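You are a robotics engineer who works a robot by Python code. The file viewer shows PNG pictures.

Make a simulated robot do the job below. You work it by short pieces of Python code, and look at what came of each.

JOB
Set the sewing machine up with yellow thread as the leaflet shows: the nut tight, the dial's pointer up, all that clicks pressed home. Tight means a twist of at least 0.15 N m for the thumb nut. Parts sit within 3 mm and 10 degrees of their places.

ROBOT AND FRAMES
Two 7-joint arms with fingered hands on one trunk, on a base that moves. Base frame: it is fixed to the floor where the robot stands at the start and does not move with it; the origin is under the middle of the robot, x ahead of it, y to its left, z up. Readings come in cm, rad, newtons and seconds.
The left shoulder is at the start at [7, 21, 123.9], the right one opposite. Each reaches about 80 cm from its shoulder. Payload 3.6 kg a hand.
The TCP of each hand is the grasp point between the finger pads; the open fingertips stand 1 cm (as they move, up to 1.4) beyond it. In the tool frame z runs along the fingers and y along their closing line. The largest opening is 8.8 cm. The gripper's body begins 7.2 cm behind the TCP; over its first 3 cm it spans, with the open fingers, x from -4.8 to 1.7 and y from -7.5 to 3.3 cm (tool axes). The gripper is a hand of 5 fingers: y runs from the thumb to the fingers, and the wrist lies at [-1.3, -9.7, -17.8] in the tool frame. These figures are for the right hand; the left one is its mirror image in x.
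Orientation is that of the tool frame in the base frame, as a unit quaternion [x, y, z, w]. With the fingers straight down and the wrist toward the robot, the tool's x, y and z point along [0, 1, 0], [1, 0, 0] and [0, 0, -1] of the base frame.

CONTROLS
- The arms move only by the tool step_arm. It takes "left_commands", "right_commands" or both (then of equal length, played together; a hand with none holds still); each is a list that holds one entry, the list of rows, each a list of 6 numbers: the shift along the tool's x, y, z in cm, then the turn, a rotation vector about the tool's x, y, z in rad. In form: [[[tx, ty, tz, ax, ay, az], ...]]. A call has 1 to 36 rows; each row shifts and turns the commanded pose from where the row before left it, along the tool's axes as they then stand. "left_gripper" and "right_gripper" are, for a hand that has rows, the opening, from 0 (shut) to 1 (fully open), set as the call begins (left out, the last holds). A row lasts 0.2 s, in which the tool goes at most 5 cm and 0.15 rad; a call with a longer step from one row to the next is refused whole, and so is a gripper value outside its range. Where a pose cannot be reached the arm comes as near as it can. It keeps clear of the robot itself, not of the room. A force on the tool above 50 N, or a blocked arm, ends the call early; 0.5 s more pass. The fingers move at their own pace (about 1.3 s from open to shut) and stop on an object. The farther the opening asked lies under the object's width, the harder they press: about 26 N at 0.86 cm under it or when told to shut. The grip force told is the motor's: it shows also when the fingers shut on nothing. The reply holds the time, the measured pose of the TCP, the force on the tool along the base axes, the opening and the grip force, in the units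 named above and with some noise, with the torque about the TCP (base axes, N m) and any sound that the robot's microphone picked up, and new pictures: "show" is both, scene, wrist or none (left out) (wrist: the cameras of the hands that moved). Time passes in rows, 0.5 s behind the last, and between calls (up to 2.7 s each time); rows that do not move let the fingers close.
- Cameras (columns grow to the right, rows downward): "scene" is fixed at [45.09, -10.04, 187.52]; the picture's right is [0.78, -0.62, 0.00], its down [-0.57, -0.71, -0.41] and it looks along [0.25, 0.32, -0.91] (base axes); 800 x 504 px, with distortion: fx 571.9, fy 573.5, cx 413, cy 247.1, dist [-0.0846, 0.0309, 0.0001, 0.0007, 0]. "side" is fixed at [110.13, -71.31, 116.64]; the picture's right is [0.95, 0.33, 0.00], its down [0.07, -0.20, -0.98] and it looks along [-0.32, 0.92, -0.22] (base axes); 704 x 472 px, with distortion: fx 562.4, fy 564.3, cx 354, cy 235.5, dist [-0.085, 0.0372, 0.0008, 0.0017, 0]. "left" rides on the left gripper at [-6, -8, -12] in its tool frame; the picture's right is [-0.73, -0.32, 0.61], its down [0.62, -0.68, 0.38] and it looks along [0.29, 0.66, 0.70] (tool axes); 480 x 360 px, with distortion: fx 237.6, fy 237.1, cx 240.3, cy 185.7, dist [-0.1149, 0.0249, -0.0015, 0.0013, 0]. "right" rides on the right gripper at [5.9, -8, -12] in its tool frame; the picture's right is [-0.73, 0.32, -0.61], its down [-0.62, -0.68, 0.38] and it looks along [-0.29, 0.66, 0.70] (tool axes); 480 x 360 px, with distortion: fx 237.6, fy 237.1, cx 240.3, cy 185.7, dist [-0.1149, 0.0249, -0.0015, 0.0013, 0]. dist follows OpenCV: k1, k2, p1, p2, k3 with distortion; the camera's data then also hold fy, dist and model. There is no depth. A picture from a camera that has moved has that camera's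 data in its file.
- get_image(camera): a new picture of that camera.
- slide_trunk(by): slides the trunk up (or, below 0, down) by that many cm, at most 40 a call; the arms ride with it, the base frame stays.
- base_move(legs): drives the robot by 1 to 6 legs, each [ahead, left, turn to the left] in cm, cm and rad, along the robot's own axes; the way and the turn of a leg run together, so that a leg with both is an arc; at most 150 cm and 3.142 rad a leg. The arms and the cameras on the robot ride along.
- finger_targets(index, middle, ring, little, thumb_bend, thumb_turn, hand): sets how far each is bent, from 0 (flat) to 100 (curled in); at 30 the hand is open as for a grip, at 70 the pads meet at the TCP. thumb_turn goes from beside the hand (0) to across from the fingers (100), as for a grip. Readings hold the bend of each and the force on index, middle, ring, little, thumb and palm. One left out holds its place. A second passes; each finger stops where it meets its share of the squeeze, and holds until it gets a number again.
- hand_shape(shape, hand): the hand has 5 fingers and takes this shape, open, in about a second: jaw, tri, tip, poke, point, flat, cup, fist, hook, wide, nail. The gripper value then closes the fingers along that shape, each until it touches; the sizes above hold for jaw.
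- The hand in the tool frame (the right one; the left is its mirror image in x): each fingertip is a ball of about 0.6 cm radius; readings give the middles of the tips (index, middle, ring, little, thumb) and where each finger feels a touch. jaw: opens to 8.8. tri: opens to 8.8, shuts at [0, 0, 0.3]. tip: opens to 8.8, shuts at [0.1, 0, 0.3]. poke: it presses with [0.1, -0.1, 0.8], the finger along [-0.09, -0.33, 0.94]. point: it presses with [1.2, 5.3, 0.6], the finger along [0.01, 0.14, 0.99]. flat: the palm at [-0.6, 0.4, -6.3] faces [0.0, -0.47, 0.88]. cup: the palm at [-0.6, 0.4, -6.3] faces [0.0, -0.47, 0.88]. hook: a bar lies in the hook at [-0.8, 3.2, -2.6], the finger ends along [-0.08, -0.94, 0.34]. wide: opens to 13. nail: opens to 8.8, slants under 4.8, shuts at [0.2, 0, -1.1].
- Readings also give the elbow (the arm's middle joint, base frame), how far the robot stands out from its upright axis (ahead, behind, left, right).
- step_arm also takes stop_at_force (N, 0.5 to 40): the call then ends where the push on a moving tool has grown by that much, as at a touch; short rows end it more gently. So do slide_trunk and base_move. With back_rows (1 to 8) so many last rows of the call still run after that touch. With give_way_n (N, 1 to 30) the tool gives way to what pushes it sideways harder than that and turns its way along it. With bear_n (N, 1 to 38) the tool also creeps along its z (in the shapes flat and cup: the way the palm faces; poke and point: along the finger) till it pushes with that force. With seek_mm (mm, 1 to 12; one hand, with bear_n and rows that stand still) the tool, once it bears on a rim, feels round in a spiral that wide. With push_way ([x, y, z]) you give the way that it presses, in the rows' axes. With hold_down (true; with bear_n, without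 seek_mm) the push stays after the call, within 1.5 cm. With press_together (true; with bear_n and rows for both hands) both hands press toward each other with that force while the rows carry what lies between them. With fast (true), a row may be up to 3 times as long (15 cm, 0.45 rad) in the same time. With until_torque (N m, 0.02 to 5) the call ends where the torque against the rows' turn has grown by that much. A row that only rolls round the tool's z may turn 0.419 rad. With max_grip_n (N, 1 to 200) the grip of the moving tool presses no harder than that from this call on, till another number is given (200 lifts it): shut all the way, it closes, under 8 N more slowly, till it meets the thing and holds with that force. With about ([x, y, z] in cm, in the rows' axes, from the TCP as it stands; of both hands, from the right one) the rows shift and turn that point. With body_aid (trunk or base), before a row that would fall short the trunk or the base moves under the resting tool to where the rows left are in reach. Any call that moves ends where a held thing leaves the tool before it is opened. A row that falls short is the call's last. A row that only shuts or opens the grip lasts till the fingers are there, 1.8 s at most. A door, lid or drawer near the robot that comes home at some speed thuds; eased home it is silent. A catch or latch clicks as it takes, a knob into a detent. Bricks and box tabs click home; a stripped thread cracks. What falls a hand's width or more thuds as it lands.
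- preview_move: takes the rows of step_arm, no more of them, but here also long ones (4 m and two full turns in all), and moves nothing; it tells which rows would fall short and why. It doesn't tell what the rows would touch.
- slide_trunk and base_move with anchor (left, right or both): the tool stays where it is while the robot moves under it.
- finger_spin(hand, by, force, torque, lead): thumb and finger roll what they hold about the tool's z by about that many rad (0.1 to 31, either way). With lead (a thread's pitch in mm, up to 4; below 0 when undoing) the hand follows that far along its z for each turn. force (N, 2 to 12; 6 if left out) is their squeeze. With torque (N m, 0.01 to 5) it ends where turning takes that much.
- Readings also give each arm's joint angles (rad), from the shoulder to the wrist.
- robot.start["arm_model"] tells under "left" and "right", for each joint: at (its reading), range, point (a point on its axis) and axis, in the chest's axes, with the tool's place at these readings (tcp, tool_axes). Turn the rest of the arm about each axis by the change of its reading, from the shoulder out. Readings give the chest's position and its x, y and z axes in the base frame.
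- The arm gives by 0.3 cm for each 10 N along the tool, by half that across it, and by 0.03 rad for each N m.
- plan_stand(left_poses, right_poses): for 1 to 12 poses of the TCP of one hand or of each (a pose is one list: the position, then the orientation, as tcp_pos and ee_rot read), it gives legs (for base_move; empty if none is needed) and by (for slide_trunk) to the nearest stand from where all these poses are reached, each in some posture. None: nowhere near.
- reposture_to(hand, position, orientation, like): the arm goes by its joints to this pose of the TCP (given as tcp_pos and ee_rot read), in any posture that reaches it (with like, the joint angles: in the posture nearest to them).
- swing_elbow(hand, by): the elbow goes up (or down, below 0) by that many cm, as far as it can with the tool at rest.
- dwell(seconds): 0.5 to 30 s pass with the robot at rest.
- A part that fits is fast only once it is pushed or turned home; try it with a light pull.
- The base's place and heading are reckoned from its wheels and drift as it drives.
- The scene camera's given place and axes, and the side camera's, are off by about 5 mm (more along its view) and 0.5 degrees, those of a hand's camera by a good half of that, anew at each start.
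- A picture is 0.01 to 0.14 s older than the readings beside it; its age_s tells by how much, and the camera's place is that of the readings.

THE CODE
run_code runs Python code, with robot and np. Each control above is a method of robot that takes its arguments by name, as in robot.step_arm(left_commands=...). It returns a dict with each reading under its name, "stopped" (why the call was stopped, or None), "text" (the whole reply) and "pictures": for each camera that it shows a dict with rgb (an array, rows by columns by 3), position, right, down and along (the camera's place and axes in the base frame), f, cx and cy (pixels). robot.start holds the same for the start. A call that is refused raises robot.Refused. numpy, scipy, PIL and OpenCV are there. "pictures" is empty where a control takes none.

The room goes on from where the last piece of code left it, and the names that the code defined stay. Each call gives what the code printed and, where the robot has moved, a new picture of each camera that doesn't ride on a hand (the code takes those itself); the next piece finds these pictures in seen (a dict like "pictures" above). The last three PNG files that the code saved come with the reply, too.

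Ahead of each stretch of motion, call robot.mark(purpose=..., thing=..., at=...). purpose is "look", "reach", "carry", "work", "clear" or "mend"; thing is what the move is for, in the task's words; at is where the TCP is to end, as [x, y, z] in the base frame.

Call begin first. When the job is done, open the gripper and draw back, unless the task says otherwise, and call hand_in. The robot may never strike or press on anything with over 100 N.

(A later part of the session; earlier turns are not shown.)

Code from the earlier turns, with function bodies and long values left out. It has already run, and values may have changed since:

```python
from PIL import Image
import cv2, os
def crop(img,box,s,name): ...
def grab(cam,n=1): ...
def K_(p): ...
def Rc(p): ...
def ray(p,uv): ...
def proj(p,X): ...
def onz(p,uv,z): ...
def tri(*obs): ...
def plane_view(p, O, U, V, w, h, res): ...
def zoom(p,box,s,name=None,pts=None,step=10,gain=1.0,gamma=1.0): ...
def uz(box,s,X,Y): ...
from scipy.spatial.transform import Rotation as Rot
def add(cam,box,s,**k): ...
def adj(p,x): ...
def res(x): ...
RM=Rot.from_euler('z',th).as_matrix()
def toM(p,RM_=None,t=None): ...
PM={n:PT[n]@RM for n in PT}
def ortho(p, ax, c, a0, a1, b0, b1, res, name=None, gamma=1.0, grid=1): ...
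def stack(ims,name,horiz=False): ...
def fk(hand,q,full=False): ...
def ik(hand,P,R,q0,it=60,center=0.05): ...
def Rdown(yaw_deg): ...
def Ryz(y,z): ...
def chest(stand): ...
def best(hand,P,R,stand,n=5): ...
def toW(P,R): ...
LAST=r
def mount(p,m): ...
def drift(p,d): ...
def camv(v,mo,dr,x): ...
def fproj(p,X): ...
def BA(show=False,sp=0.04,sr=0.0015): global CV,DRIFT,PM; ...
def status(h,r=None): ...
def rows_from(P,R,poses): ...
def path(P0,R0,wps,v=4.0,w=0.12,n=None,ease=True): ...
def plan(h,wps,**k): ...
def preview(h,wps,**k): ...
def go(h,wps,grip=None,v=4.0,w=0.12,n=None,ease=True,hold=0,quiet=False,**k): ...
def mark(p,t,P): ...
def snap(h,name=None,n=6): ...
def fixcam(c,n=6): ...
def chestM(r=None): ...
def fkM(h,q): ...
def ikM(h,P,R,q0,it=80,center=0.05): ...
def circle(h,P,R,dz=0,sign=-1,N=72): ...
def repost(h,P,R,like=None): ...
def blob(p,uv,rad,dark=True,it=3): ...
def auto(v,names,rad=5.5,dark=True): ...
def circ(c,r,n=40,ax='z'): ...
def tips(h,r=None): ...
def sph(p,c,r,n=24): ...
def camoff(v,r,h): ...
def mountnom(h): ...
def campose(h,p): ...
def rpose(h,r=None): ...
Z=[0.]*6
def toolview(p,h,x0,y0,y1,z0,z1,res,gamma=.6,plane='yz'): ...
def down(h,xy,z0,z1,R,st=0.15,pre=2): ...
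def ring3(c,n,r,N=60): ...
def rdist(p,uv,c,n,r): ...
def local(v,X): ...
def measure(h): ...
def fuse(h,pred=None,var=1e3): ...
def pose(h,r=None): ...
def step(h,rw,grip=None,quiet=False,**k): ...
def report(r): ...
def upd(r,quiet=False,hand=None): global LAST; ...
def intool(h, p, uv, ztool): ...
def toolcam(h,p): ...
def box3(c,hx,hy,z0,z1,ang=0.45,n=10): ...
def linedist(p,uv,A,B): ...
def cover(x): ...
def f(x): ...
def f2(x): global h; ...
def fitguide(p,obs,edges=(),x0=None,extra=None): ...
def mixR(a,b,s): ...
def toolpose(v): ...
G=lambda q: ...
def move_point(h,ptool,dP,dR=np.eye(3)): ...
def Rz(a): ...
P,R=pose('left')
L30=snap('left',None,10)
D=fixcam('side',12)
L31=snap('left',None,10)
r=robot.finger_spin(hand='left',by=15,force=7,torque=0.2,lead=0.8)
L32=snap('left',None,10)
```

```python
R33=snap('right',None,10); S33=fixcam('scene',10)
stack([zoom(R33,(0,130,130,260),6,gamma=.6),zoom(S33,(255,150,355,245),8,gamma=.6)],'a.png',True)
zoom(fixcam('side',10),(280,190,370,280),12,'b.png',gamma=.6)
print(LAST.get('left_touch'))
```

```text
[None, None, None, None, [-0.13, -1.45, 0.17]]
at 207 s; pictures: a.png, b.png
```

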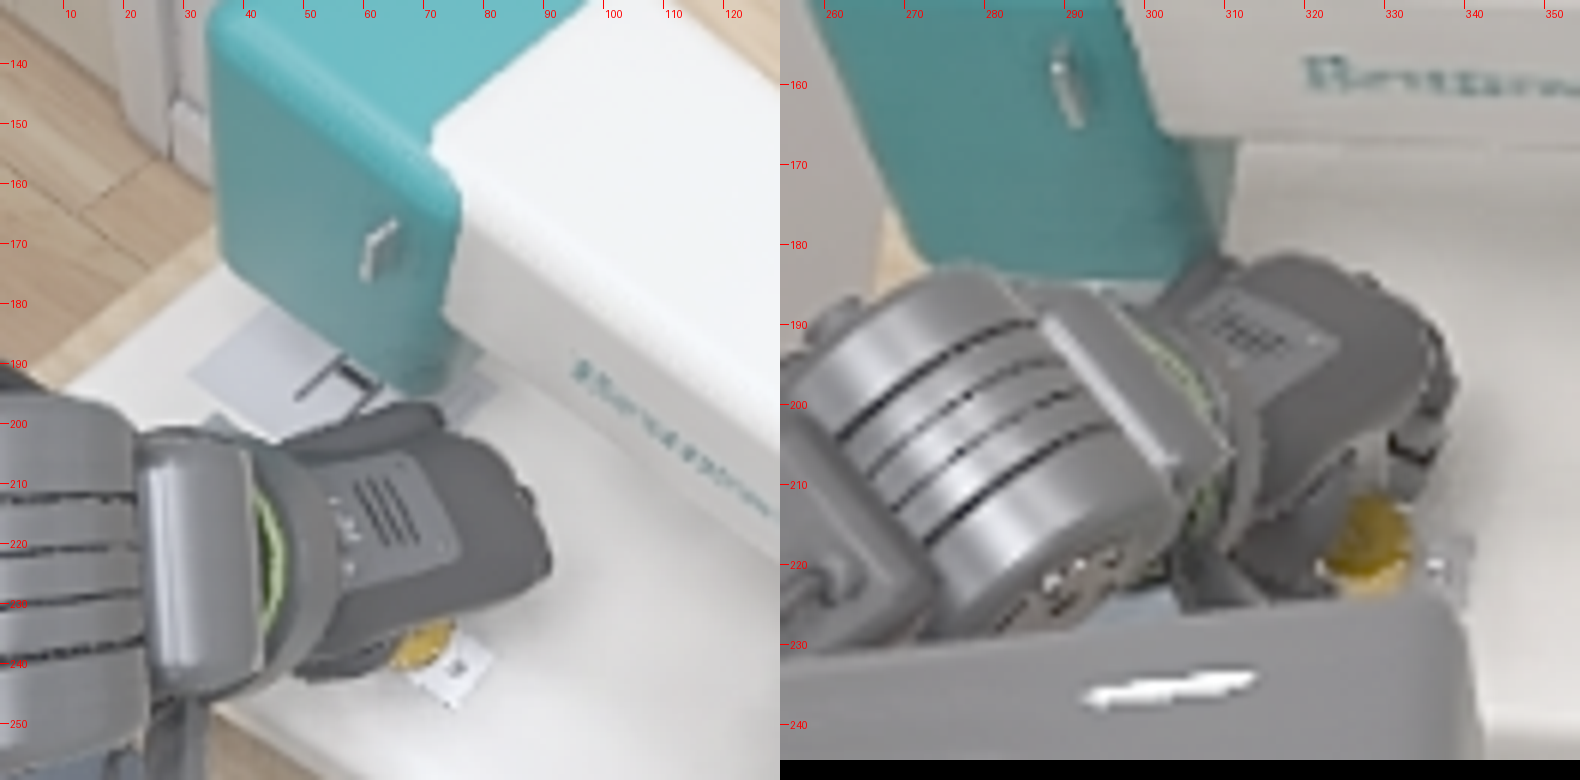

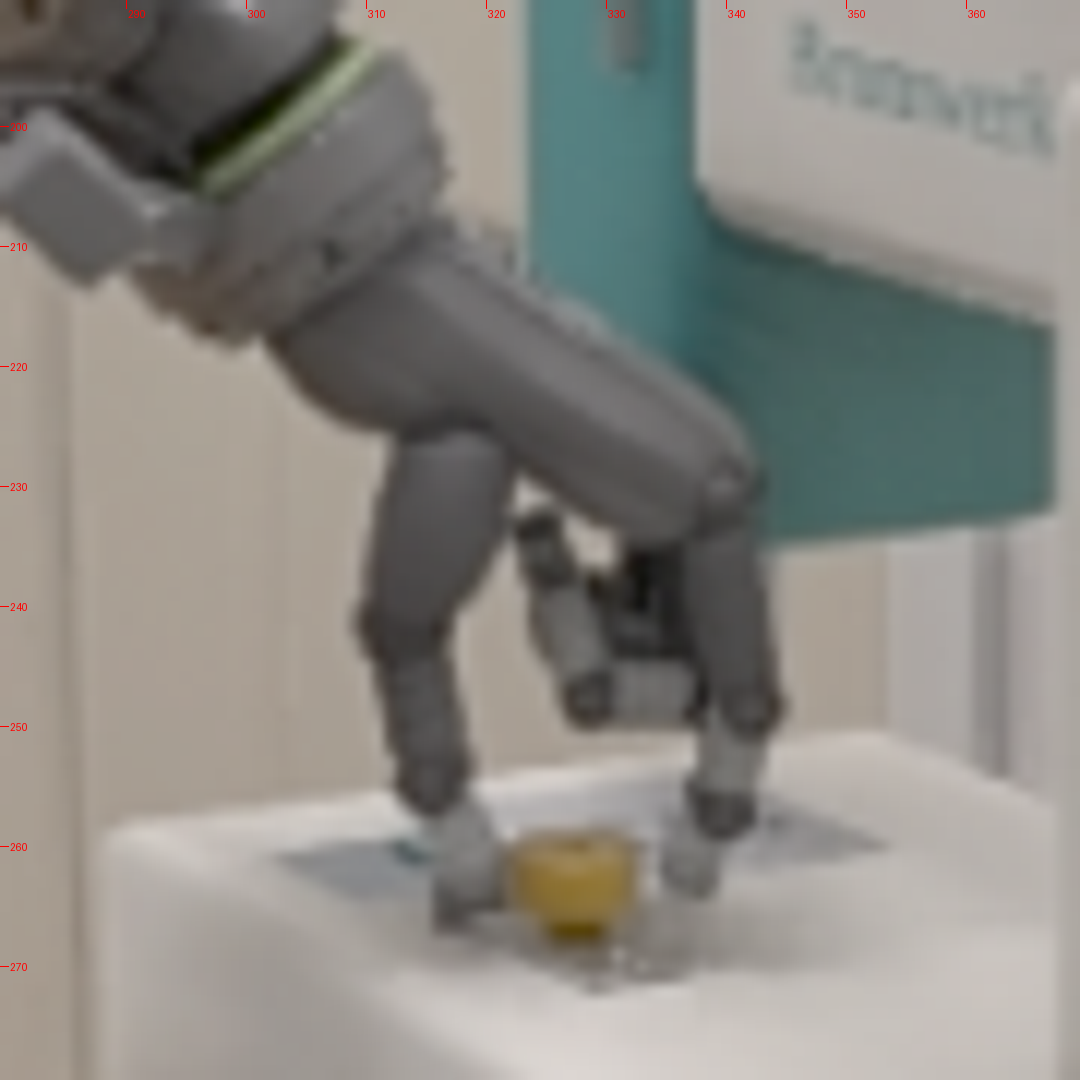

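```python
ob=intool('left',L32,uz((220,185),8,897-630,364),-0.1); P,R=pose('left'); print(ob,P+R@ob)
c=(P+R@ob+PM['studtop'])/2; R2=Rdown(100); t=c-R2@[0,0.03,0]
go('left',[((t[0],t[1],84.78),R2)],grip=0.42,w=0.14)
step('left',[Z],grip=0,max_grip_n=20); print(LAST.get('left_touch'),LAST['left_fingertips'])
step('left',[[0,0,0,0,0,0.035]]*14,until_torque=0.23); print(LAST.get('left_touch'))
def twist():
    P,R=pose('left'); F=np.array(LAST['left_wrist_force'])@RM; M=np.array(LAST['left_moment'])@RM
    return (M+np.cross((P-PM['studtop'])/100,F))[2]
print('twist about the stud',twist(),'yaw',np.degrees(np.arctan2(*pose('left')[1][1::-1,1])))
```

```text
[-0.1  -0.14 -0.1 ] [20.89 73.15 85.  ]
left P [20.72 73.07 84.76] y [-0.176, 0.984, -0.0] z [-0.004, -0.001, -1.0] F [-0.19  0.37 -0.5 ] M [-0.01  0.02  0.03] w 3.49 grip 0.0 ff [0.0, 0.0, 0.1, 0.0, 0.0, 0.0] q [0.4, 0.33, -0.81, 1.5, -0.03, -1.19, 1.01]
  t=209.0 stopped: None []
  meas-pred [-0.14 -0.   -0.02]
left P [20.73 73.09 84.8 ] y [-0.176, 0.984, 0.001] z [-0.004, 0.0, -1.0] F [1.22 3.61 0.3 ] M [ 0.03 -0.02 -0.03] w 1.47 grip 19.9 ff [20.9, 0.0, 0.1, 0.1, 17.9, 0.0] q [0.4, 0.33, -0.81, 1.5, -0.04, -1.18, 1.01]
  t=210.7 stopped: None []
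  meas-pred [0.03 0.04 0.07]
[[0.0, 1.18, 0.45], None, None, None, [-0.02, -1.16, 0.17]] [[0.01, 1.51, 0.42], [0.73, -0.36, -4.6], [2.04, -0.58, -5.27], [3.07, -0.71, -5.63], [0.13, -1.56, 0.22]]
left P [20.72 73.12 84.81] y [0.304, 0.953, 0.001] z [-0.004, 0.003, -1.0] F [-1.55  3.57  0.9 ] M [ 0.02 -0.02  0.19] w 1.43 grip 20.3 ff [22.0, 0.0, 0.0, 0.0, 18.1, 0.0] q [0.49, 0.49, -0.94, 1.51, 0.33, -0.9, 0.58]
  t=214.3 stopped: None []
  meas-pred [-0.03  0.05  0.01]
[[-0.13, 1.2, 0.32], None, None, None, [-0.33, -1.13, 0.21]]
twist about the stud 0.1877073003492483 yaw 72.31018053449922
at 214 s; pictures: scene, side
```

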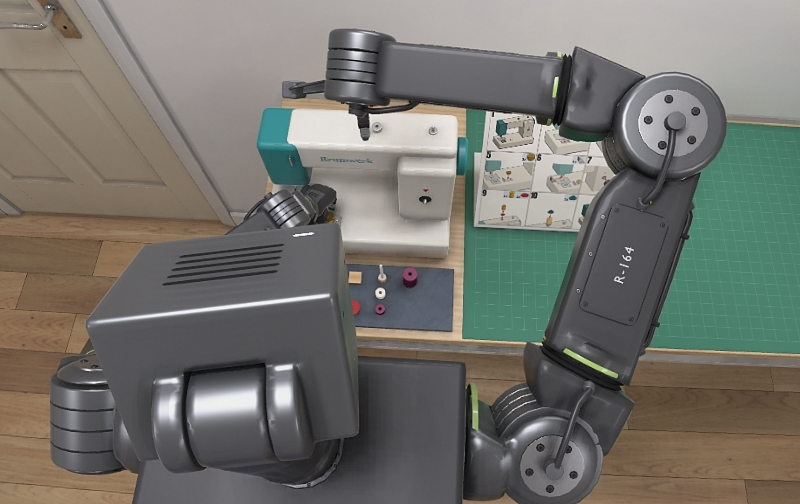

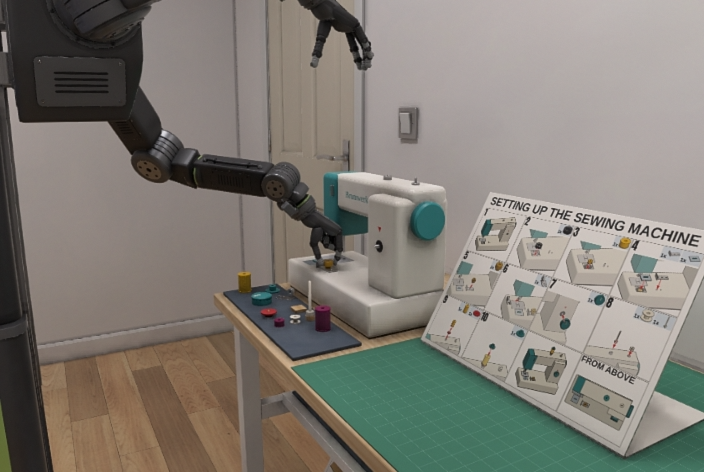

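```python
step('left',[[0,0,0,0,0,0.035]]*3,until_torque=0.08); print(LAST.get('left_touch'),twist())
tw=[twist()]
for i in range(3):
    upd(robot.dwell(seconds=0.5),True); tw.append(twist())
print(np.round(tw,3),np.mean(tw))
stack([zoom(fixcam('side',12),(310,240,345,278),18,gamma=.8,step=5),zoom(snap('left',None,10),(220,185,320,275),8,gamma=.9,step=5)],'a.png',True)
```

```text
left P [20.7  73.14 84.82] y [0.401, 0.916, -0.001] z [-0.004, 0.001, -1.0] F [-1.47  3.78 -0.3 ] M [0.04 0.   0.25] w 1.43 grip 19.9 ff [23.8, 0.1, 0.1, 0.0, 19.5, 0.0] q [0.52, 0.52, -0.97, 1.5, 0.44, -0.85, 0.46]
  t=215.3 stopped: None []
  meas-pred [-0.03  0.04  0.02]
[[-0.11, 1.17, 0.4], None, None, None, [-0.31, -1.16, 0.21]] 0.2471500300437408
[0.25 0.22 0.22 0.27] 0.23693407081674722
at 217 s; pictures: scene, side, a.png
```

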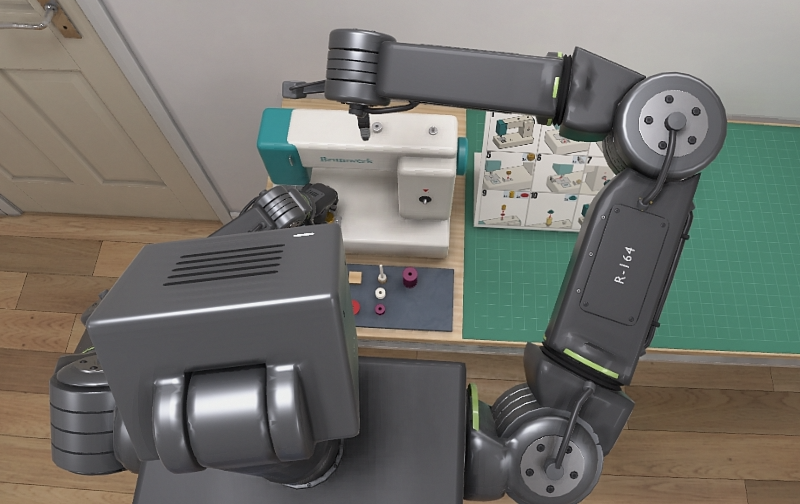

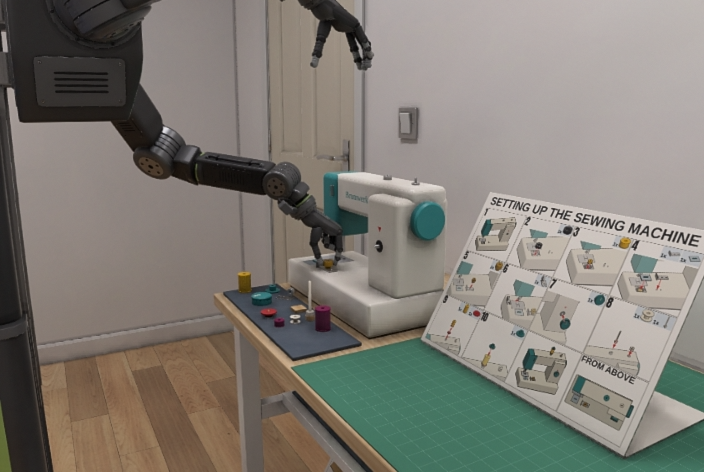

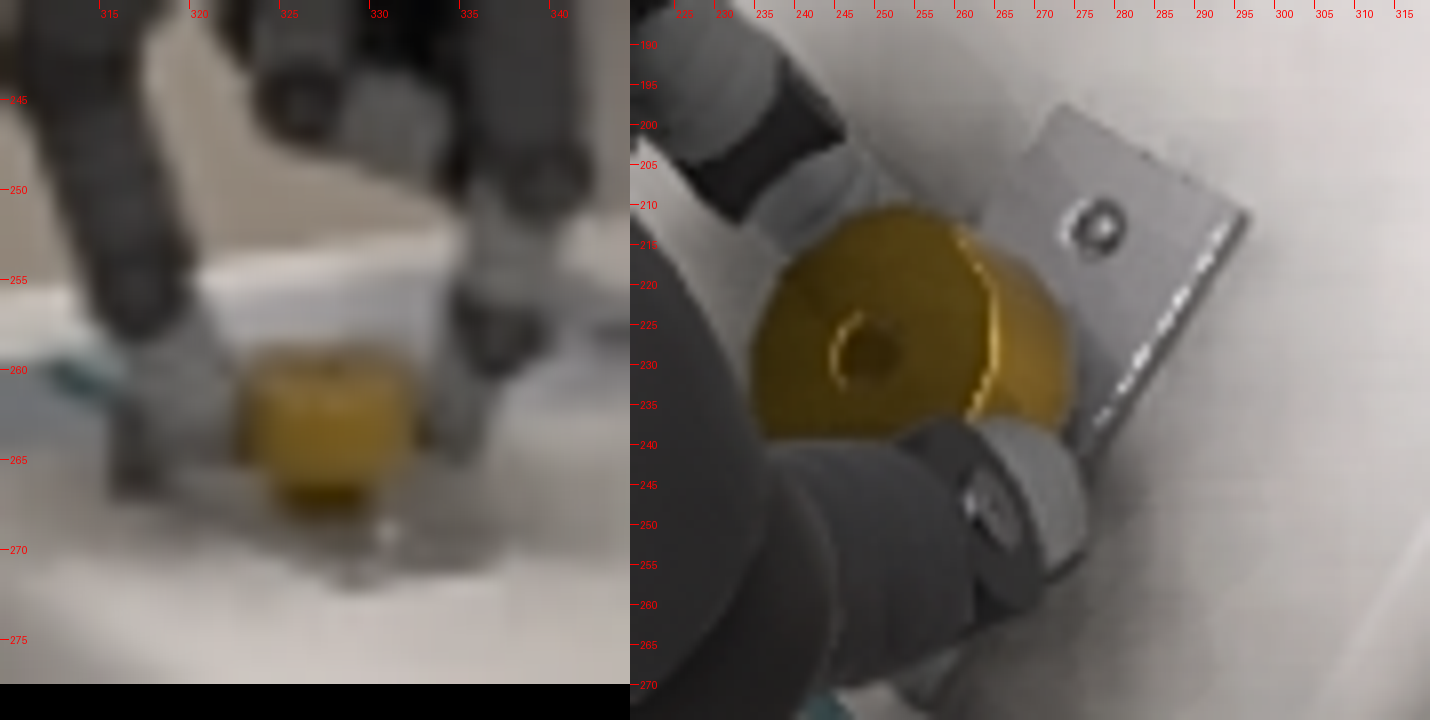

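```python
print('bar bottom',tri((CV['L26'],uz((85,98),16,560,432)),(CV['L5'],uz((222,115),16,520,400)),(CV['D'],uz((328,230),24,1092-720,520))))
print('peg tip',tri((CV['L26'],uz((85,98),16,443,468)),(CV['L5'],uz((222,115),16,295,385))))
def cyl(c0,c1,r,n=16,m=2):
    c0=np.array(c0,float); c1=np.array(c1,float); return np.concatenate([ring3(c0+(c1-c0)*s,c1-c0,r,n) for s in np.linspace(0,1,m)])
def showbar(u,v,zb,zp,ut,uc,name='a.png'):
    pts=np.r_[cyl((u,v,zb),(u,v,zb+2.5),.33),cyl((ut,v,zp),(uc,v,zp),.25,12),ring3((uc,v,zp),(1,0,0),.5,20)]
    ims=[]
    for k in ('L26','L5','L17','D'):
        c=fproj(CV[k],np.array([u-.3,v,zp])).astype(int); w=16 if k!='D' else 8
        ims.append(zoom(CV[k],(c[0]-w,c[1]-w,c[0]+w,c[1]+w),12*16//w*2//1 if False else 640//(2*w),pts=fproj(CV[k],pts),step=5))
    stack([stack(ims[:2],None,True),stack(ims[2:],None,True)],name)
showbar(13.55,80.85,84.4,85.15,12.4,13.1)
```

```text
bar bottom (array([13.53, 80.87, 84.51]), [array([0.8, 0. ]), array([-0.6, -0. ]), array([ 0. , -0.2])])
peg tip (array([12.72, 80.92, 85.24]), [array([-0.3,  0.1]), array([0.4, 0. ])])
at 217 s; pictures: a.png
```

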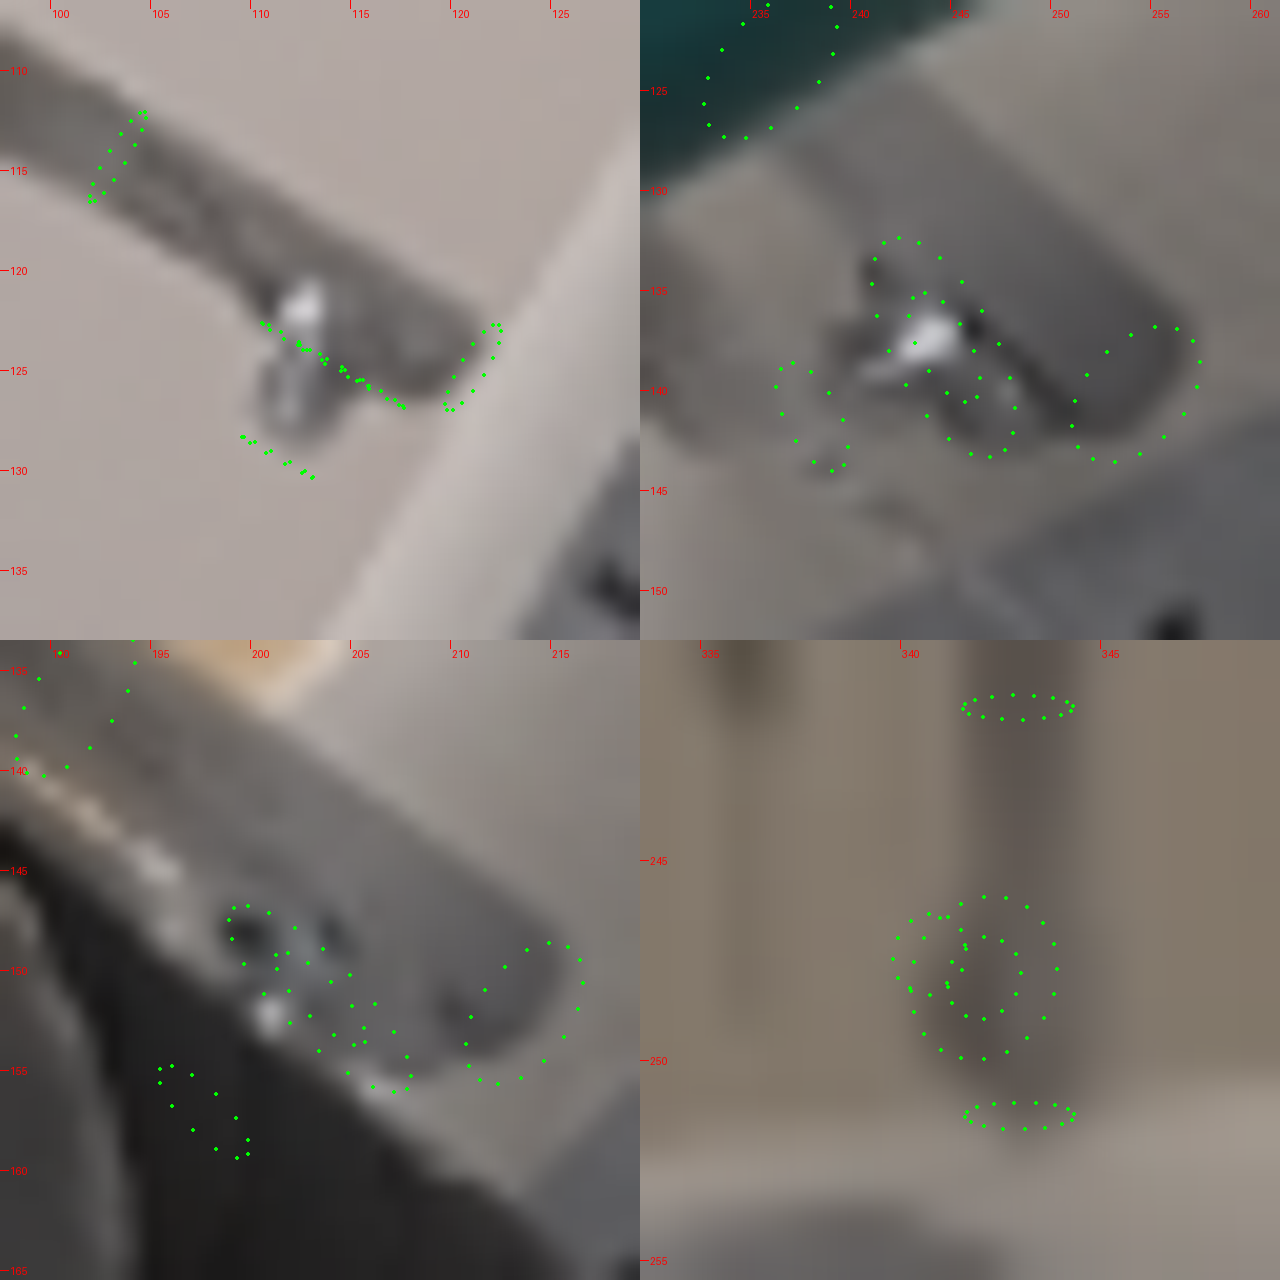

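```python
for n in ('toeA','toeB','heelB','notch','ring'): print(n,PM[n])
b=PM['heelB']-PM['toeB']; print(np.degrees(np.arctan2(b[1],b[0])),np.linalg.norm(b),np.linalg.norm(PM['toeA']-PM['toeB']))
FP=dict(r=0.7,w=0.4,hz=1.62,sa0=-0.4,sa1=1.6,sb0=-2.95,sb1=0.65,st=0.3)
def footpts(c,RF,F=FP):
    # c ring centre, RF columns: bore axis a (toward the bar), b (toward the heel), up
    t=np.linspace(0,1,9); z=-F['hz']+F['st']
    s=[(F['sa0']+(F['sa1']-F['sa0'])*q,bb,z) for q in t for bb in (F['sb0'],F['sb1'])]+[(aa,F['sb0']+(F['sb1']-F['sb0'])*q,z) for q in np.linspace(0,1,13) for aa in (F['sa0'],F['sa1'])]
    o=np.r_[cyl((-F['w'],0,0),(F['w'],0,0),F['r'],20),ring3((F['w'],0,0),(1,0,0),.28,10),ring3((-F['w'],0,0),(1,0,0),.28,10),np.array(s)]
    return np.array(c)+o@RF.T
def showfoot(c,RF,views,name='a.png',F=FP):
    pts=footpts(c,RF,F); ims=[]
    for k in views:
        p=CV[k] if isinstance(k,str) else k
        q=fproj(p,pts); m=(q.max(0)+q.min(0))/2; w=int((q.max(0)-q.min(0)).max()/2+5); m=m.astype(int)
        ims.append(zoom(p,(m[0]-w,m[1]-w,m[0]+w,m[1]+w),520/(2*w),pts=q,step=5,gamma=.8))
    stack([stack(ims[i:i+3],None,True) for i in range(0,len(ims),3)],name)
FC=PM['ring'].copy(); RF=Rz(42.3-90)
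showfoot(FC,RF,['L2','L5','L17','L26','L29','L3'])
```

```text
toeA [15.54 63.5  76.89]
toeB [16.89 62.02 76.88]
heelB [19.62 64.49 76.98]
notch [17.33 63.79 76.88]
ring [17.83 65.27 78.3 ]
42.318165750664434 3.6832853693009366 2.0093477479795965
at 217 s; pictures: a.png
```

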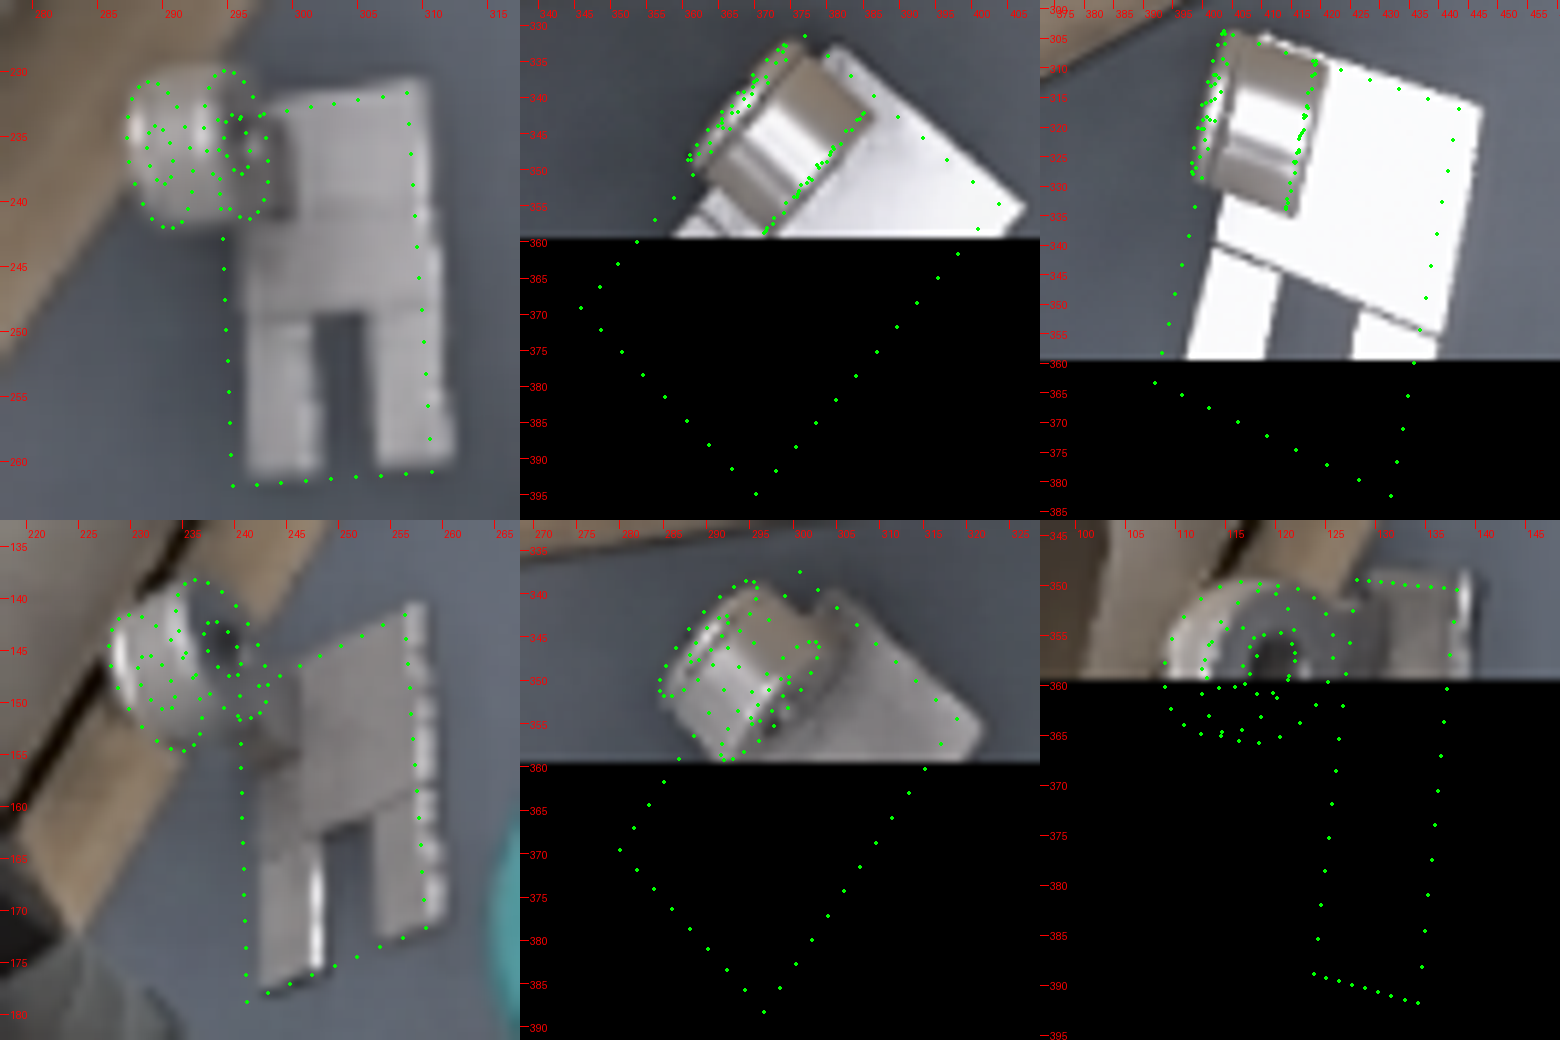

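```python
FP.update(sa0=-0.2,sa1=1.8,sb0=-2.9,sb1=0.73)
def handballs(yt=1.3,hand='left',body=True):
    d=yt-1.3
    ch=[[((0,yt,0.32),.62),((-0.15,2.15+.8*d,-0.65),.65),((-0.4,3.0+.45*d,-2.5),.72),((-0.9,2.6,-6.6),.85)],
        [((0,-yt-.1,0.3),.75),((0,-2.25-.9*d,-1.0),.8),((0,-3.0-.5*d,-4.0),.85),((0,-2.9-.2*d,-5.8),1.25),((0,-2.6,-7.3),1.15)],
        [((.7,-.3,-4.3),.62),((.75,0.1,-2.8),.65),((.8,2.0,-2.8),.72),((.8,2.6,-6.9),.85)],
        [((2.1,-.6,-4.9),.62),((2.1,-.2,-3.3),.65),((2.2,1.7,-3.1),.72),((2.3,2.3,-7),.85)],
        [((3,-.6,-5.4),.6),((3.1,-.2,-4.0),.62),((3.4,1.1,-3.7),.68),((3.9,1.0,-6.8),.85)],
        [((3.9,1.0,-6.8),.9),((2.8,-4,-10.5),1.3)]]
    for x0,x1 in ((-0.6,0.1),(0.8,1),(2.2,2)): ch.append([((x0,1.7,-6.9),1.35),((x1,-3.8,-10.3),1.6)])
    if body: ch+=[[((1.3,-5.3,-12.0),3.1),((1.3,-7,-14.3),3.4),((1.3,-9.7,-17.8),4.4)],[((-1.5,-6,-12.3),.9),((-6.2,-8.3,-12.4),.9)],[((-6.2,-8.5,-12.6),1.7),((-6.2,-8.5,-12.7),1.7)]]
    o=[]
    for c in ch:
        for (a,ra),(b,rb) in zip(c[:-1],c[1:]):
            n=max(2,int(np.linalg.norm(np.array(a)-b)/0.5))
            for s in np.linspace(0,1,n): o.append(np.r_[np.array(a)*(1-s)+np.array(b)*s,ra*(1-s)+rb*s])
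    o=np.array(o)
    if hand=='right': o[:,0]*=-1
    return o
def outline(p,P,R,balls,box,s,gamma=.6):
    im=zoom(p,box,s,gamma=gamma); m=np.zeros((im.height,im.width),np.uint8)
    C=P+balls[:,:3]@R.T
    for c,r in zip(C,balls[:,3]):
        q=(fproj(p,sph(p,c,r,12))-box[:2]+.5)*s; cv2.fillPoly(m,[q.round().astype(np.int32)],255)
    a=np.array(im); e=cv2.Canny(m,50,150)>0; a[e]=(0,255,0); return Image.fromarray(a)
P,R=pose('left'); HB=handballs(1.5)
stack([outline(fixcam('side'),P,R,HB,(260,160,360,275),7),outline(snap('right'),P,R,HB,(0,170,110,285),7)],'a.png',True)
HEAD=(np.array([9.75,77.6,89.2]),np.array([17.35,86.2,103.5]))
def boxedges(lo,hi,n=12):
    t=np.linspace(0,1,n); o=[]
    for ax in range(3):
        a,b=[i for i in range(3) if i!=ax]
        for sa in (lo[a],hi[a]):
            for sb in (lo[b],hi[b]):
                for q in t:
                    x=np.zeros(3); x[ax]=lo[ax]+q*(hi[ax]-lo[ax]); x[a]=sa; x[b]=sb; o.append(x)
    return np.array(o)
BED=(np.array([7.6,68.7,76.2]),np.array([45.6,87.3,83.0]))
pts=np.r_[boxedges(*HEAD),boxedges(*BED,n=25)]
stack([zoom(CV['L26'],(0,20,220,200),4,pts=fproj(CV['L26'],pts)),zoom(CV['L1'],(320,55,480,235),4,pts=fproj(CV['L1'],pts))],'b.png',True)
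```

```text
at 217 s; pictures: a.png, b.png
```

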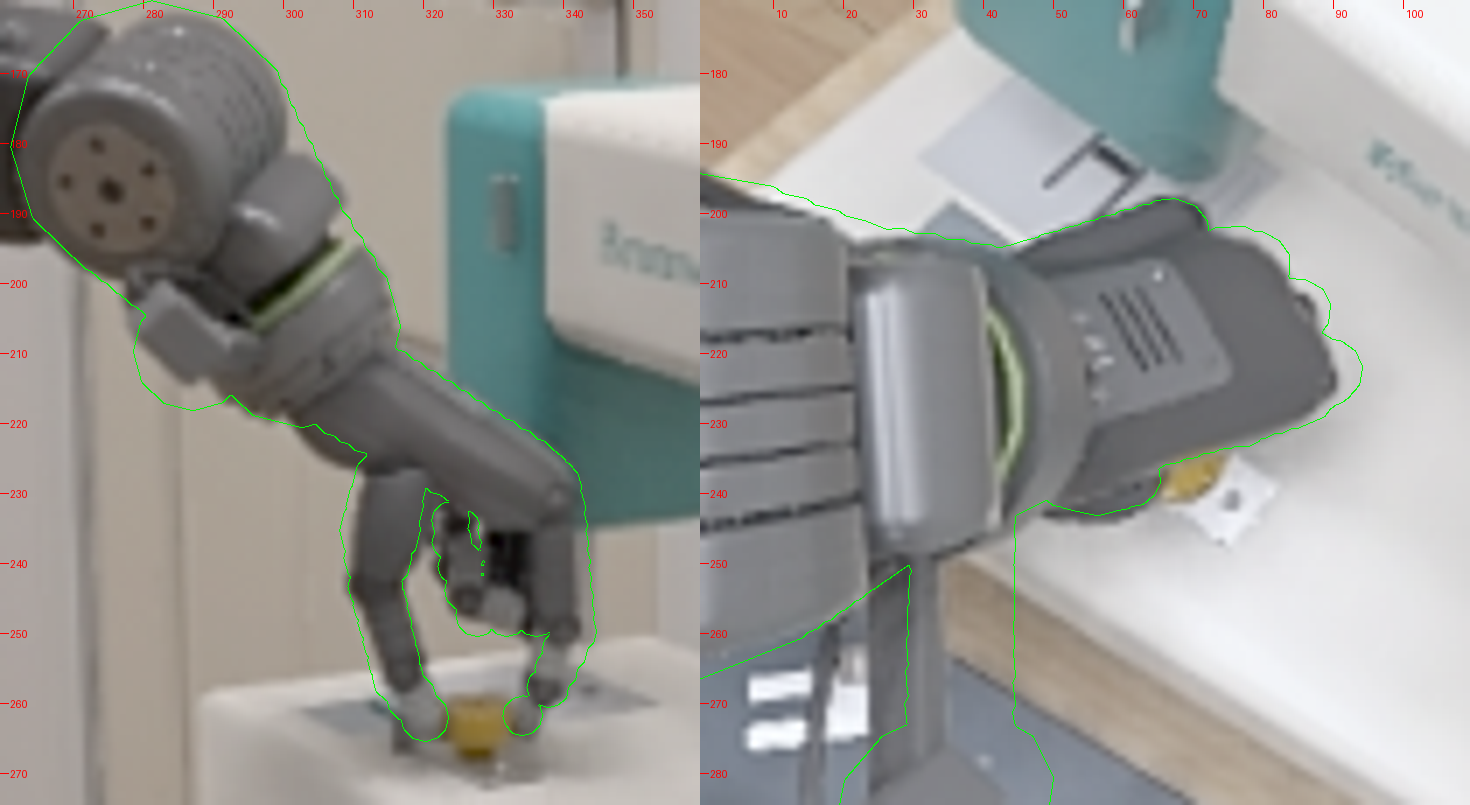

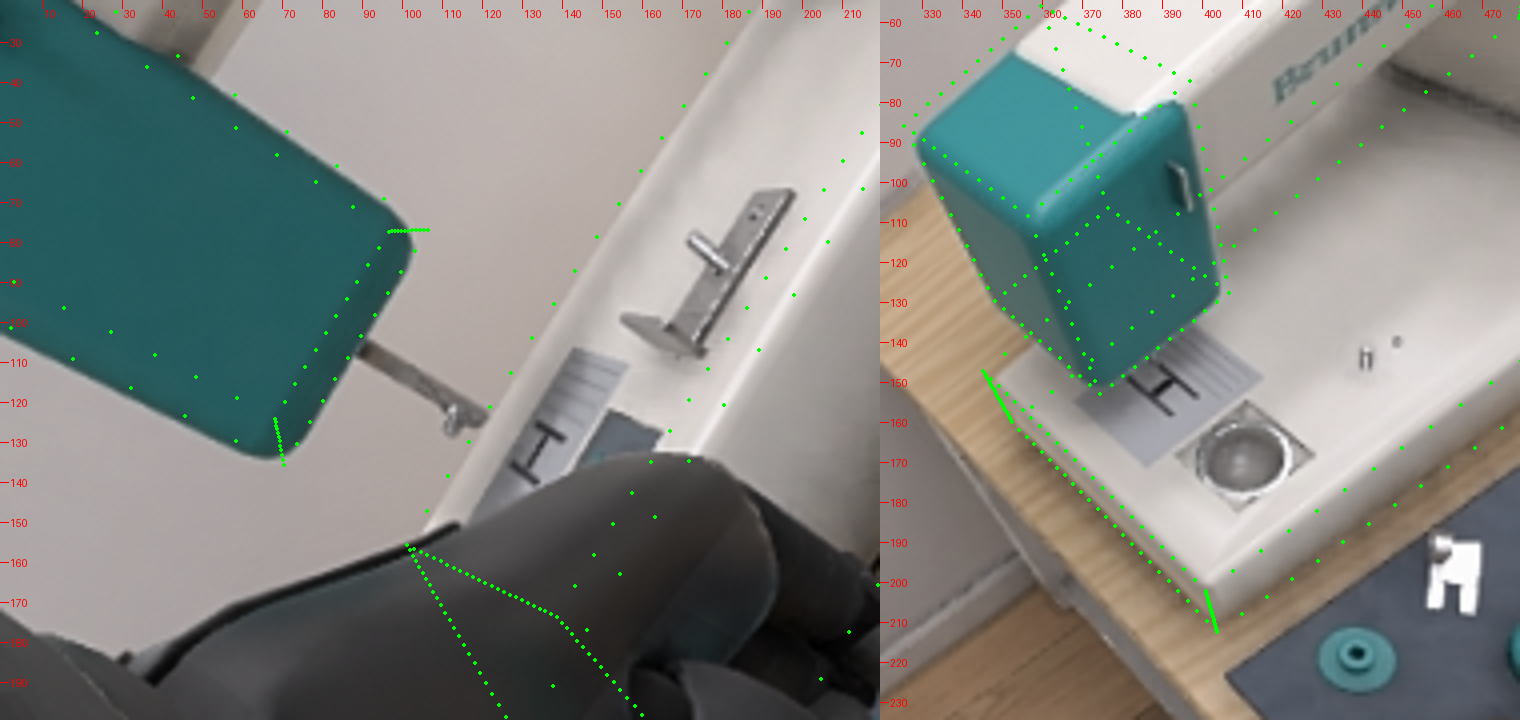

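```python
def sdbox(X,lo,hi,r):
    c=(np.array(lo)+hi)/2; e=(np.array(hi)-lo)/2-r; q=np.abs(X-c)-e
    return np.linalg.norm(np.maximum(q,0),axis=-1)+np.minimum(q.max(-1),0)-r
def sdcyl(X,c,r,z0,z1):
    a=np.hypot(X[...,0]-c[0],X[...,1]-c[1])-r; b=np.maximum(z0-X[...,2],X[...,2]-z1)
    return np.hypot(np.maximum(a,0),np.maximum(b,0))+np.minimum(np.maximum(a,b),0)
OBS={'head':lambda X:sdbox(X,*HEAD,0.9),'bed':lambda X:sdbox(X,*BED,0.6),'arm':lambda X:sdbox(X,(16,77.7,95.8),(45.3,86.3,103.6),1),'col':lambda X:sdbox(X,(34.9,74.35,82),(45.7,87,101.4),1),
 'mat':lambda X:sdbox(X,(3.5,51.3,70),(150,100,76.7),0.05),'needle':lambda X:np.minimum(sdcyl(X,(13.55,79.0),.05,85.6,90),sdcyl(X,(13.55,79.0),.25,87.1,90)),'bar':lambda X:sdcyl(X,(13.55,80.88),.35,84.5,90),
 'lever':lambda X:sdbox(X,(14.9,76.7,98),(15.4,78,100.9),.1),
 'cap':lambda X:np.minimum(sdcyl(X,PM['cap'],1.65,76,77.05),sdcyl(X,PM['cap'],.8,76,78.1)),'dial':lambda X:sdcyl(X,PM['dial'],2.25,76,78.45),'yspool':lambda X:sdcyl(X,PM['yspool'],1.45,76,81),
 'pspool':lambda X:sdcyl(X,PM['pspool'],1.45,76,81),'pin':lambda X:np.minimum(sdcyl(X,PM['pintop'],.3,76,84.9),sdcyl(X,PM['pintop'],.9,76,78.4)),'felt':lambda X:sdcyl(X,PM['felt'],1.65,76,77.9),
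 'wbob':lambda X:sdcyl(X,PM['wbob'],1.05,76,77.9),'pbob':lambda X:sdcyl(X,PM['pbob'],1.05,76,77.9),'ped':lambda X:sdbox(X,(25.9,62.2,76),(28.2,64.5,77.65),.05),
 'nut':lambda X:sdcyl(X,PM['studtop'],1.25,83,85.05),'fence':lambda X:sdbox(X,(18.05,71.3,82),(18.45,74.8,84.5),.05),'rib':lambda X:sdbox(X,(12.6,72.9,82),(14.6,73.4,83.45),.05)}
def clear(P,R,balls,skip=(),extra=None):
    X=np.array(P)+balls[:,:3]@R.T; d={k:(f(X)-balls[:,3]).min() for k,f in OBS.items() if k not in skip}
    if extra: d.update({k:(f(X)-balls[:,3]).min() for k,f in extra.items()})
    k=min(d,key=d.get); return d[k],k,d
PEG=np.array([12.73,80.88,85.12]); RFM=Rz(0.45); RF=Rz(42.3-90)
def grip(tilt,phi=0,psi=0,sgn=1):
    # in the foot's frame; tilt 0 = fingers straight down, + = hand toward the outer face
    y=np.array([0,1.,0]); z=np.array([np.sin(np.radians(tilt)),0,-np.cos(np.radians(tilt))]); R=Ryz(y*sgn,z)
    return Rz(psi)@Rot.from_euler('x',phi,degrees=True).as_matrix()@R
def sole(c,RF_): return {'sole':lambda X:sdbox((X-c)@RF_,(-0.2,-2.9,-1.62),(1.8,.73,-1.32),.05)}
res_=[]
for hand in ('left','right'):
  b1=handballs(1.3,hand); b2=handballs(1.8,hand)
  for sgn in (1,-1):
    for tilt in range(-30,91,5):
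      for phi in range(-45,61,7):
        for psi in (-12,0,12):
          G=grip(tilt,phi,psi,sgn); o=np.array([0,0,0.3])
          R1=RF@G; R2=RFM@G
          m=clear(PEG-R2@o,R2,b1,extra=sole(PEG,RFM))
          if m[0]<-0.4: continue
          t=clear(FC-R1@o,R1,b2,extra=sole(FC,RF))
          res_.append((min(m[0],t[0]),hand,sgn,tilt,phi,psi,round(t[0],2),t[1],round(m[0],2),m[1]))
res_.sort(key=lambda a:-a[0])
for a in res_[:12]: print(a)
print('machine only'); 
for a in sorted([a for a in res_ if a[1]=='left' and a[2]==1 and a[5]==0],key=lambda a:-a[8])[:14]: print(a)
```

```text
(np.float64(-0.6027804340617591), 'left', -1, 55, 46, 12, np.float64(-0.6), 'sole', np.float64(-0.36), 'sole')
(np.float64(-0.6037419964795019), 'left', -1, 50, 46, 12, np.float64(-0.6), 'sole', np.float64(-0.38), 'sole')
(np.float64(-0.7176210143780147), 'left', -1, 55, 39, 12, np.float64(-0.72), 'bed', np.float64(-0.28), 'head')
(np.float64(-0.7988999091824467), 'left', -1, 50, 53, 0, np.float64(-0.8), 'mat', np.float64(-0.35), 'sole')
(np.float64(-0.7988999091824467), 'left', -1, 50, 53, 12, np.float64(-0.8), 'mat', np.float64(-0.4), 'sole')
(np.float64(-0.9062806402825042), 'left', -1, 50, 46, 0, np.float64(-0.91), 'bed', np.float64(-0.26), 'head')
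(np.float64(-0.9283107969467124), 'left', -1, 55, 53, 12, np.float64(-0.93), 'mat', np.float64(-0.35), 'sole')
(np.float64(-1.0635767670076404), 'left', -1, 60, 53, 12, np.float64(-1.06), 'mat', np.float64(-0.36), 'bed')
(np.float64(-1.1624465972175242), 'left', -1, 60, 46, 12, np.float64(-1.16), 'bed', np.float64(-0.33), 'sole')
(np.float64(-1.3876147520613271), 'left', -1, 60, 39, 12, np.float64(-1.39), 'bed', np.float64(-0.26), 'sole')
(np.float64(-1.541249118348061), 'left', -1, 55, 53, 0, np.float64(-1.54), 'bed', np.float64(-0.35), 'sole')
(np.float64(-1.6534726789138725), 'left', -1, 55, 46, 0, np.float64(-1.65), 'bed', np.float64(-0.24), 'sole')
machine only
(np.float64(-3.943274726545057), 'left', 1, 55, 4, 0, np.float64(-3.94), 'bed', np.float64(0.31), 'needle')
(np.float64(-4.242841634585714), 'left', 1, 60, 4, 0, np.float64(-4.24), 'bed', np.float64(0.31), 'needle')
(np.float64(-4.064061258999045), 'left', 1, 60, 11, 0, np.float64(-4.06), 'bed', np.float64(0.3), 'sole')
(np.float64(-4.417872605858995), 'left', 1, 65, 11, 0, np.float64(-4.42), 'bed', np.float64(0.3), 'sole')
(np.float64(-3.9695294910210155), 'left', 1, 55, 11, 0, np.float64(-3.97), 'bed', np.float64(0.23), 'head')
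(np.float64(-4.026516879187638), 'left', 1, 55, -3, 0, np.float64(-4.03), 'bed', np.float64(0.23), 'needle')
(np.float64(-4.069958109810708), 'left', 1, 50, -3, 0, np.float64(-4.07), 'bed', np.float64(0.23), 'needle')
(np.float64(-4.448593041990163), 'left', 1, 60, -3, 0, np.float64(-4.45), 'bed', np.float64(0.23), 'needle')
(np.float64(-4.521566109831148), 'left', 1, 65, 4, 0, np.float64(-4.52), 'bed', np.float64(0.23), 'bed')
(np.float64(-4.617112851685645), 'left', 1, 55, -24, 0, np.float64(-4.62), 'bed', np.float64(0.21), 'needle')
(np.float64(-4.686394554408983), 'left', 1, 60, -24, 0, np.float64(-4.69), 'bed', np.float64(0.21), 'needle')
(np.float64(-4.074638442931536), 'left', 1, 55, -10, 0, np.float64(-4.07), 'bed', np.float64(0.18), 'needle')
(np.float64(-4.189345690934937), 'left', 1, 50, -10, 0, np.float64(-4.19), 'bed', np.float64(0.18), 'needle')
(np.float64(-4.323165236223998), 'left', 1, 55, -17, 0, np.float64(-4.32), 'bed', np.float64(0.18), 'needle')
at 217 s; pictures: none, as the robot has not moved
```

```python
b1=handballs(1.3); b2=handballs(1.75); o=np.array([0,0,0.3])
SET=np.array([10.2,73.3,83.0+1.62]); out=[]
for tilt in range(-40,21,5):
  for phi in range(-20,41,5):
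    G=grip(tilt,phi); R1=RF@G; R2=RFM@G
    t=clear(FC-R1@o,R1,b2,extra=sole(FC,RF),skip=('mat',)); m=clear(SET-R2@o,R2,b2,extra=sole(SET,RFM))
    out.append((round(min(t[2]['bed'],m[2]['head']),2),tilt,phi,round(t[0],2),t[1],round(m[0],2),m[1]))
for a in sorted(out,key=lambda a:-a[0]):
    if min(a[3],a[5])>0.3 and abs(a[1])<=25 and abs(a[2])<=20: print(a)
for tilt in (50,55,58):
  for phi in (0,5):
    R2=RFM@grip(tilt,phi); d=clear(SET-R2@o,R2,b2,extra=sole(SET,RFM))[2]; e=clear(PEG-R2@o,R2,b1,extra=sole(PEG,RFM))[2]
    print(tilt,phi,{k:round(v,2) for k,v in d.items() if v<1.5},{k:round(v,2) for k,v in e.items() if v<1.5})
R2=RFM@grip(55,3)
for P in (SET,PEG,PEG-[2,0,0]):
    print([(round(m,2),q.round(2).tolist(),e.round(0).tolist()) for m,q,e in circle('left',P-R2@o,R2)[:1]])
```

```text
(np.float64(1.15), -25, 5, np.float64(0.41), 'sole', np.float64(0.41), 'sole')
(np.float64(1.12), -20, 5, np.float64(0.41), 'sole', np.float64(0.41), 'sole')
(np.float64(0.76), -25, 0, np.float64(0.57), 'sole', np.float64(0.57), 'sole')
(np.float64(0.76), -15, 5, np.float64(0.41), 'sole', np.float64(0.41), 'sole')
(np.float64(0.72), -20, 0, np.float64(0.57), 'sole', np.float64(0.57), 'sole')
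(np.float64(0.47), -15, 0, np.float64(0.47), 'bed', np.float64(0.57), 'sole')
(np.float64(0.4), -10, 5, np.float64(0.4), 'bed', np.float64(0.41), 'sole')
50 0 {'bed': np.float64(0.87), 'sole': np.float64(0.57)} {'head': np.float64(0.15), 'bed': np.float64(1.37), 'needle': np.float64(0.26), 'bar': np.float64(0.52), 'sole': np.float64(0.57)}
50 5 {'bed': np.float64(0.71), 'sole': np.float64(0.41)} {'head': np.float64(0.01), 'bed': np.float64(1.25), 'needle': np.float64(0.33), 'bar': np.float64(0.51), 'sole': np.float64(0.45)}
55 0 {'bed': np.float64(0.87), 'sole': np.float64(0.57)} {'head': np.float64(0.6), 'bed': np.float64(1.06), 'needle': np.float64(0.26), 'bar': np.float64(0.52), 'sole': np.float64(0.57)}
55 5 {'bed': np.float64(0.71), 'sole': np.float64(0.41)} {'head': np.float64(0.42), 'bed': np.float64(1.15), 'needle': np.float64(0.33), 'bar': np.float64(0.51), 'sole': np.float64(0.45)}
58 0 {'bed': np.float64(0.87), 'sole': np.float64(0.57)} {'head': np.float64(0.85), 'bed': np.float64(0.79), 'needle': np.float64(0.26), 'bar': np.float64(0.52), 'sole': np.float64(0.57)}
58 5 {'bed': np.float64(0.71), 'sole': np.float64(0.41)} {'head': np.float64(0.66), 'bed': np.float64(0.88), 'needle': np.float64(0.33), 'bar': np.float64(0.51), 'sole': np.float64(0.45)}
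[(np.float64(0.74), [0.3, 0.57, -0.49, 1.01, 2.1, -0.68, -0.58], [-5.0, 37.0, 107.0])]
[(np.float64(0.46), [0.61, 0.22, 0.08, 0.5, 1.48, -0.94, -0.69], [4.0, 46.0, 109.0])]
[(np.float64(0.32), [0.73, 0.14, 0.79, 0.35, 0.84, -1.09, -0.84], [4.0, 49.0, 111.0])]
at 217 s; pictures: none, as the robot has not moved
```

```python
G1=grip(-20,3); G2=grip(57,3); o=np.array([0,0,0.2])
for dz in (-5,-8):
    for n,P,R in (('pick',FC,RF@G1),('set',SET,RFM@G1),('regrip',SET,RFM@G2),('peg',PEG,RFM@G2),('pre',PEG-[2,0,0],RFM@G2)):
        print(dz,n,[(round(m,2),q.round(2).tolist()) for m,q,e in circle('left',P-R@o,R,dz)[:1]])
def pathclear(h,wps,balls,**k):
    P,R=pose(h); ps=path(P,R,wps,v=0.5,w=0.03,ease=False); c=[clear(p,r,balls,**k)[:2] for p,r in ps]; i=int(np.argmin([a[0] for a in c]))
    print('min clearance %.2f'%c[i][0],c[i][1],'at',ps[i][0],'step',i,'of',len(ps))
P,R=pose('left'); mark('clear','thumb nut',P+[0,0,2.5])
step('left',[[0,0,0,0,0,-0.06]],grip=0.4,quiet=True)
P,R=pose('left'); R1=RF@G1; H=FC-R1@o+[0,0,9.5]+[0,-0.8,0]
wps=[(P+[0,-0.3,2.3],Rdown(72)),((19.5,68,88.2),mixR(Rdown(70),R1,.4)),(H,R1)]
pathclear('left',wps,handballs(2.3)); preview('left',wps,v=3)
```

```text
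-5 pick [(np.float64(0.73), [0.63, 0.8, -1.46, 1.78, 0.01, -0.68, 0.66])]
-5 set [(np.float64(0.29), [1.44, 0.57, -2.27, 1.69, 0.44, -1.12, 1.68])]
-5 regrip [(np.float64(0.78), [0.27, 0.69, -0.52, 1.23, 2.09, -0.62, -0.4])]
-5 peg [(np.float64(0.72), [0.58, 0.53, -0.68, 0.86, 2.15, -0.68, -0.47])]
-5 pre [(np.float64(0.68), [0.59, 0.54, -0.66, 0.81, 2.18, -0.73, -0.52])]
-8 pick [(np.float64(0.63), [0.32, 0.76, -1.0, 1.88, 0.18, -0.78, 0.23])]
-8 set [(np.float64(0.26), [1.51, 0.61, -2.25, 1.77, 0.48, -1.16, 1.63])]
-8 regrip [(np.float64(0.82), [0.26, 0.76, -0.52, 1.35, 2.02, -0.59, -0.26])]
-8 peg [(np.float64(0.78), [0.57, 0.6, -0.68, 1.02, 2.07, -0.64, -0.31])]
-8 pre [(np.float64(0.73), [0.58, 0.62, -0.67, 0.97, 2.11, -0.68, -0.36])]
min clearance 0.38 nut at [20.73 73.11 85.28] step 0 of 28
8 rows: every row is in reach
left fingertips at the last pose, as now bent (base frame): [[58.2, 36.6, 87.8], [55.6, 35.5, 92.7], [55.2, 36.6, 93.8], [55.1, 37.3, 94.6], [53.9, 36.3, 87.7]]
at 218 s; pictures: scene, side
```

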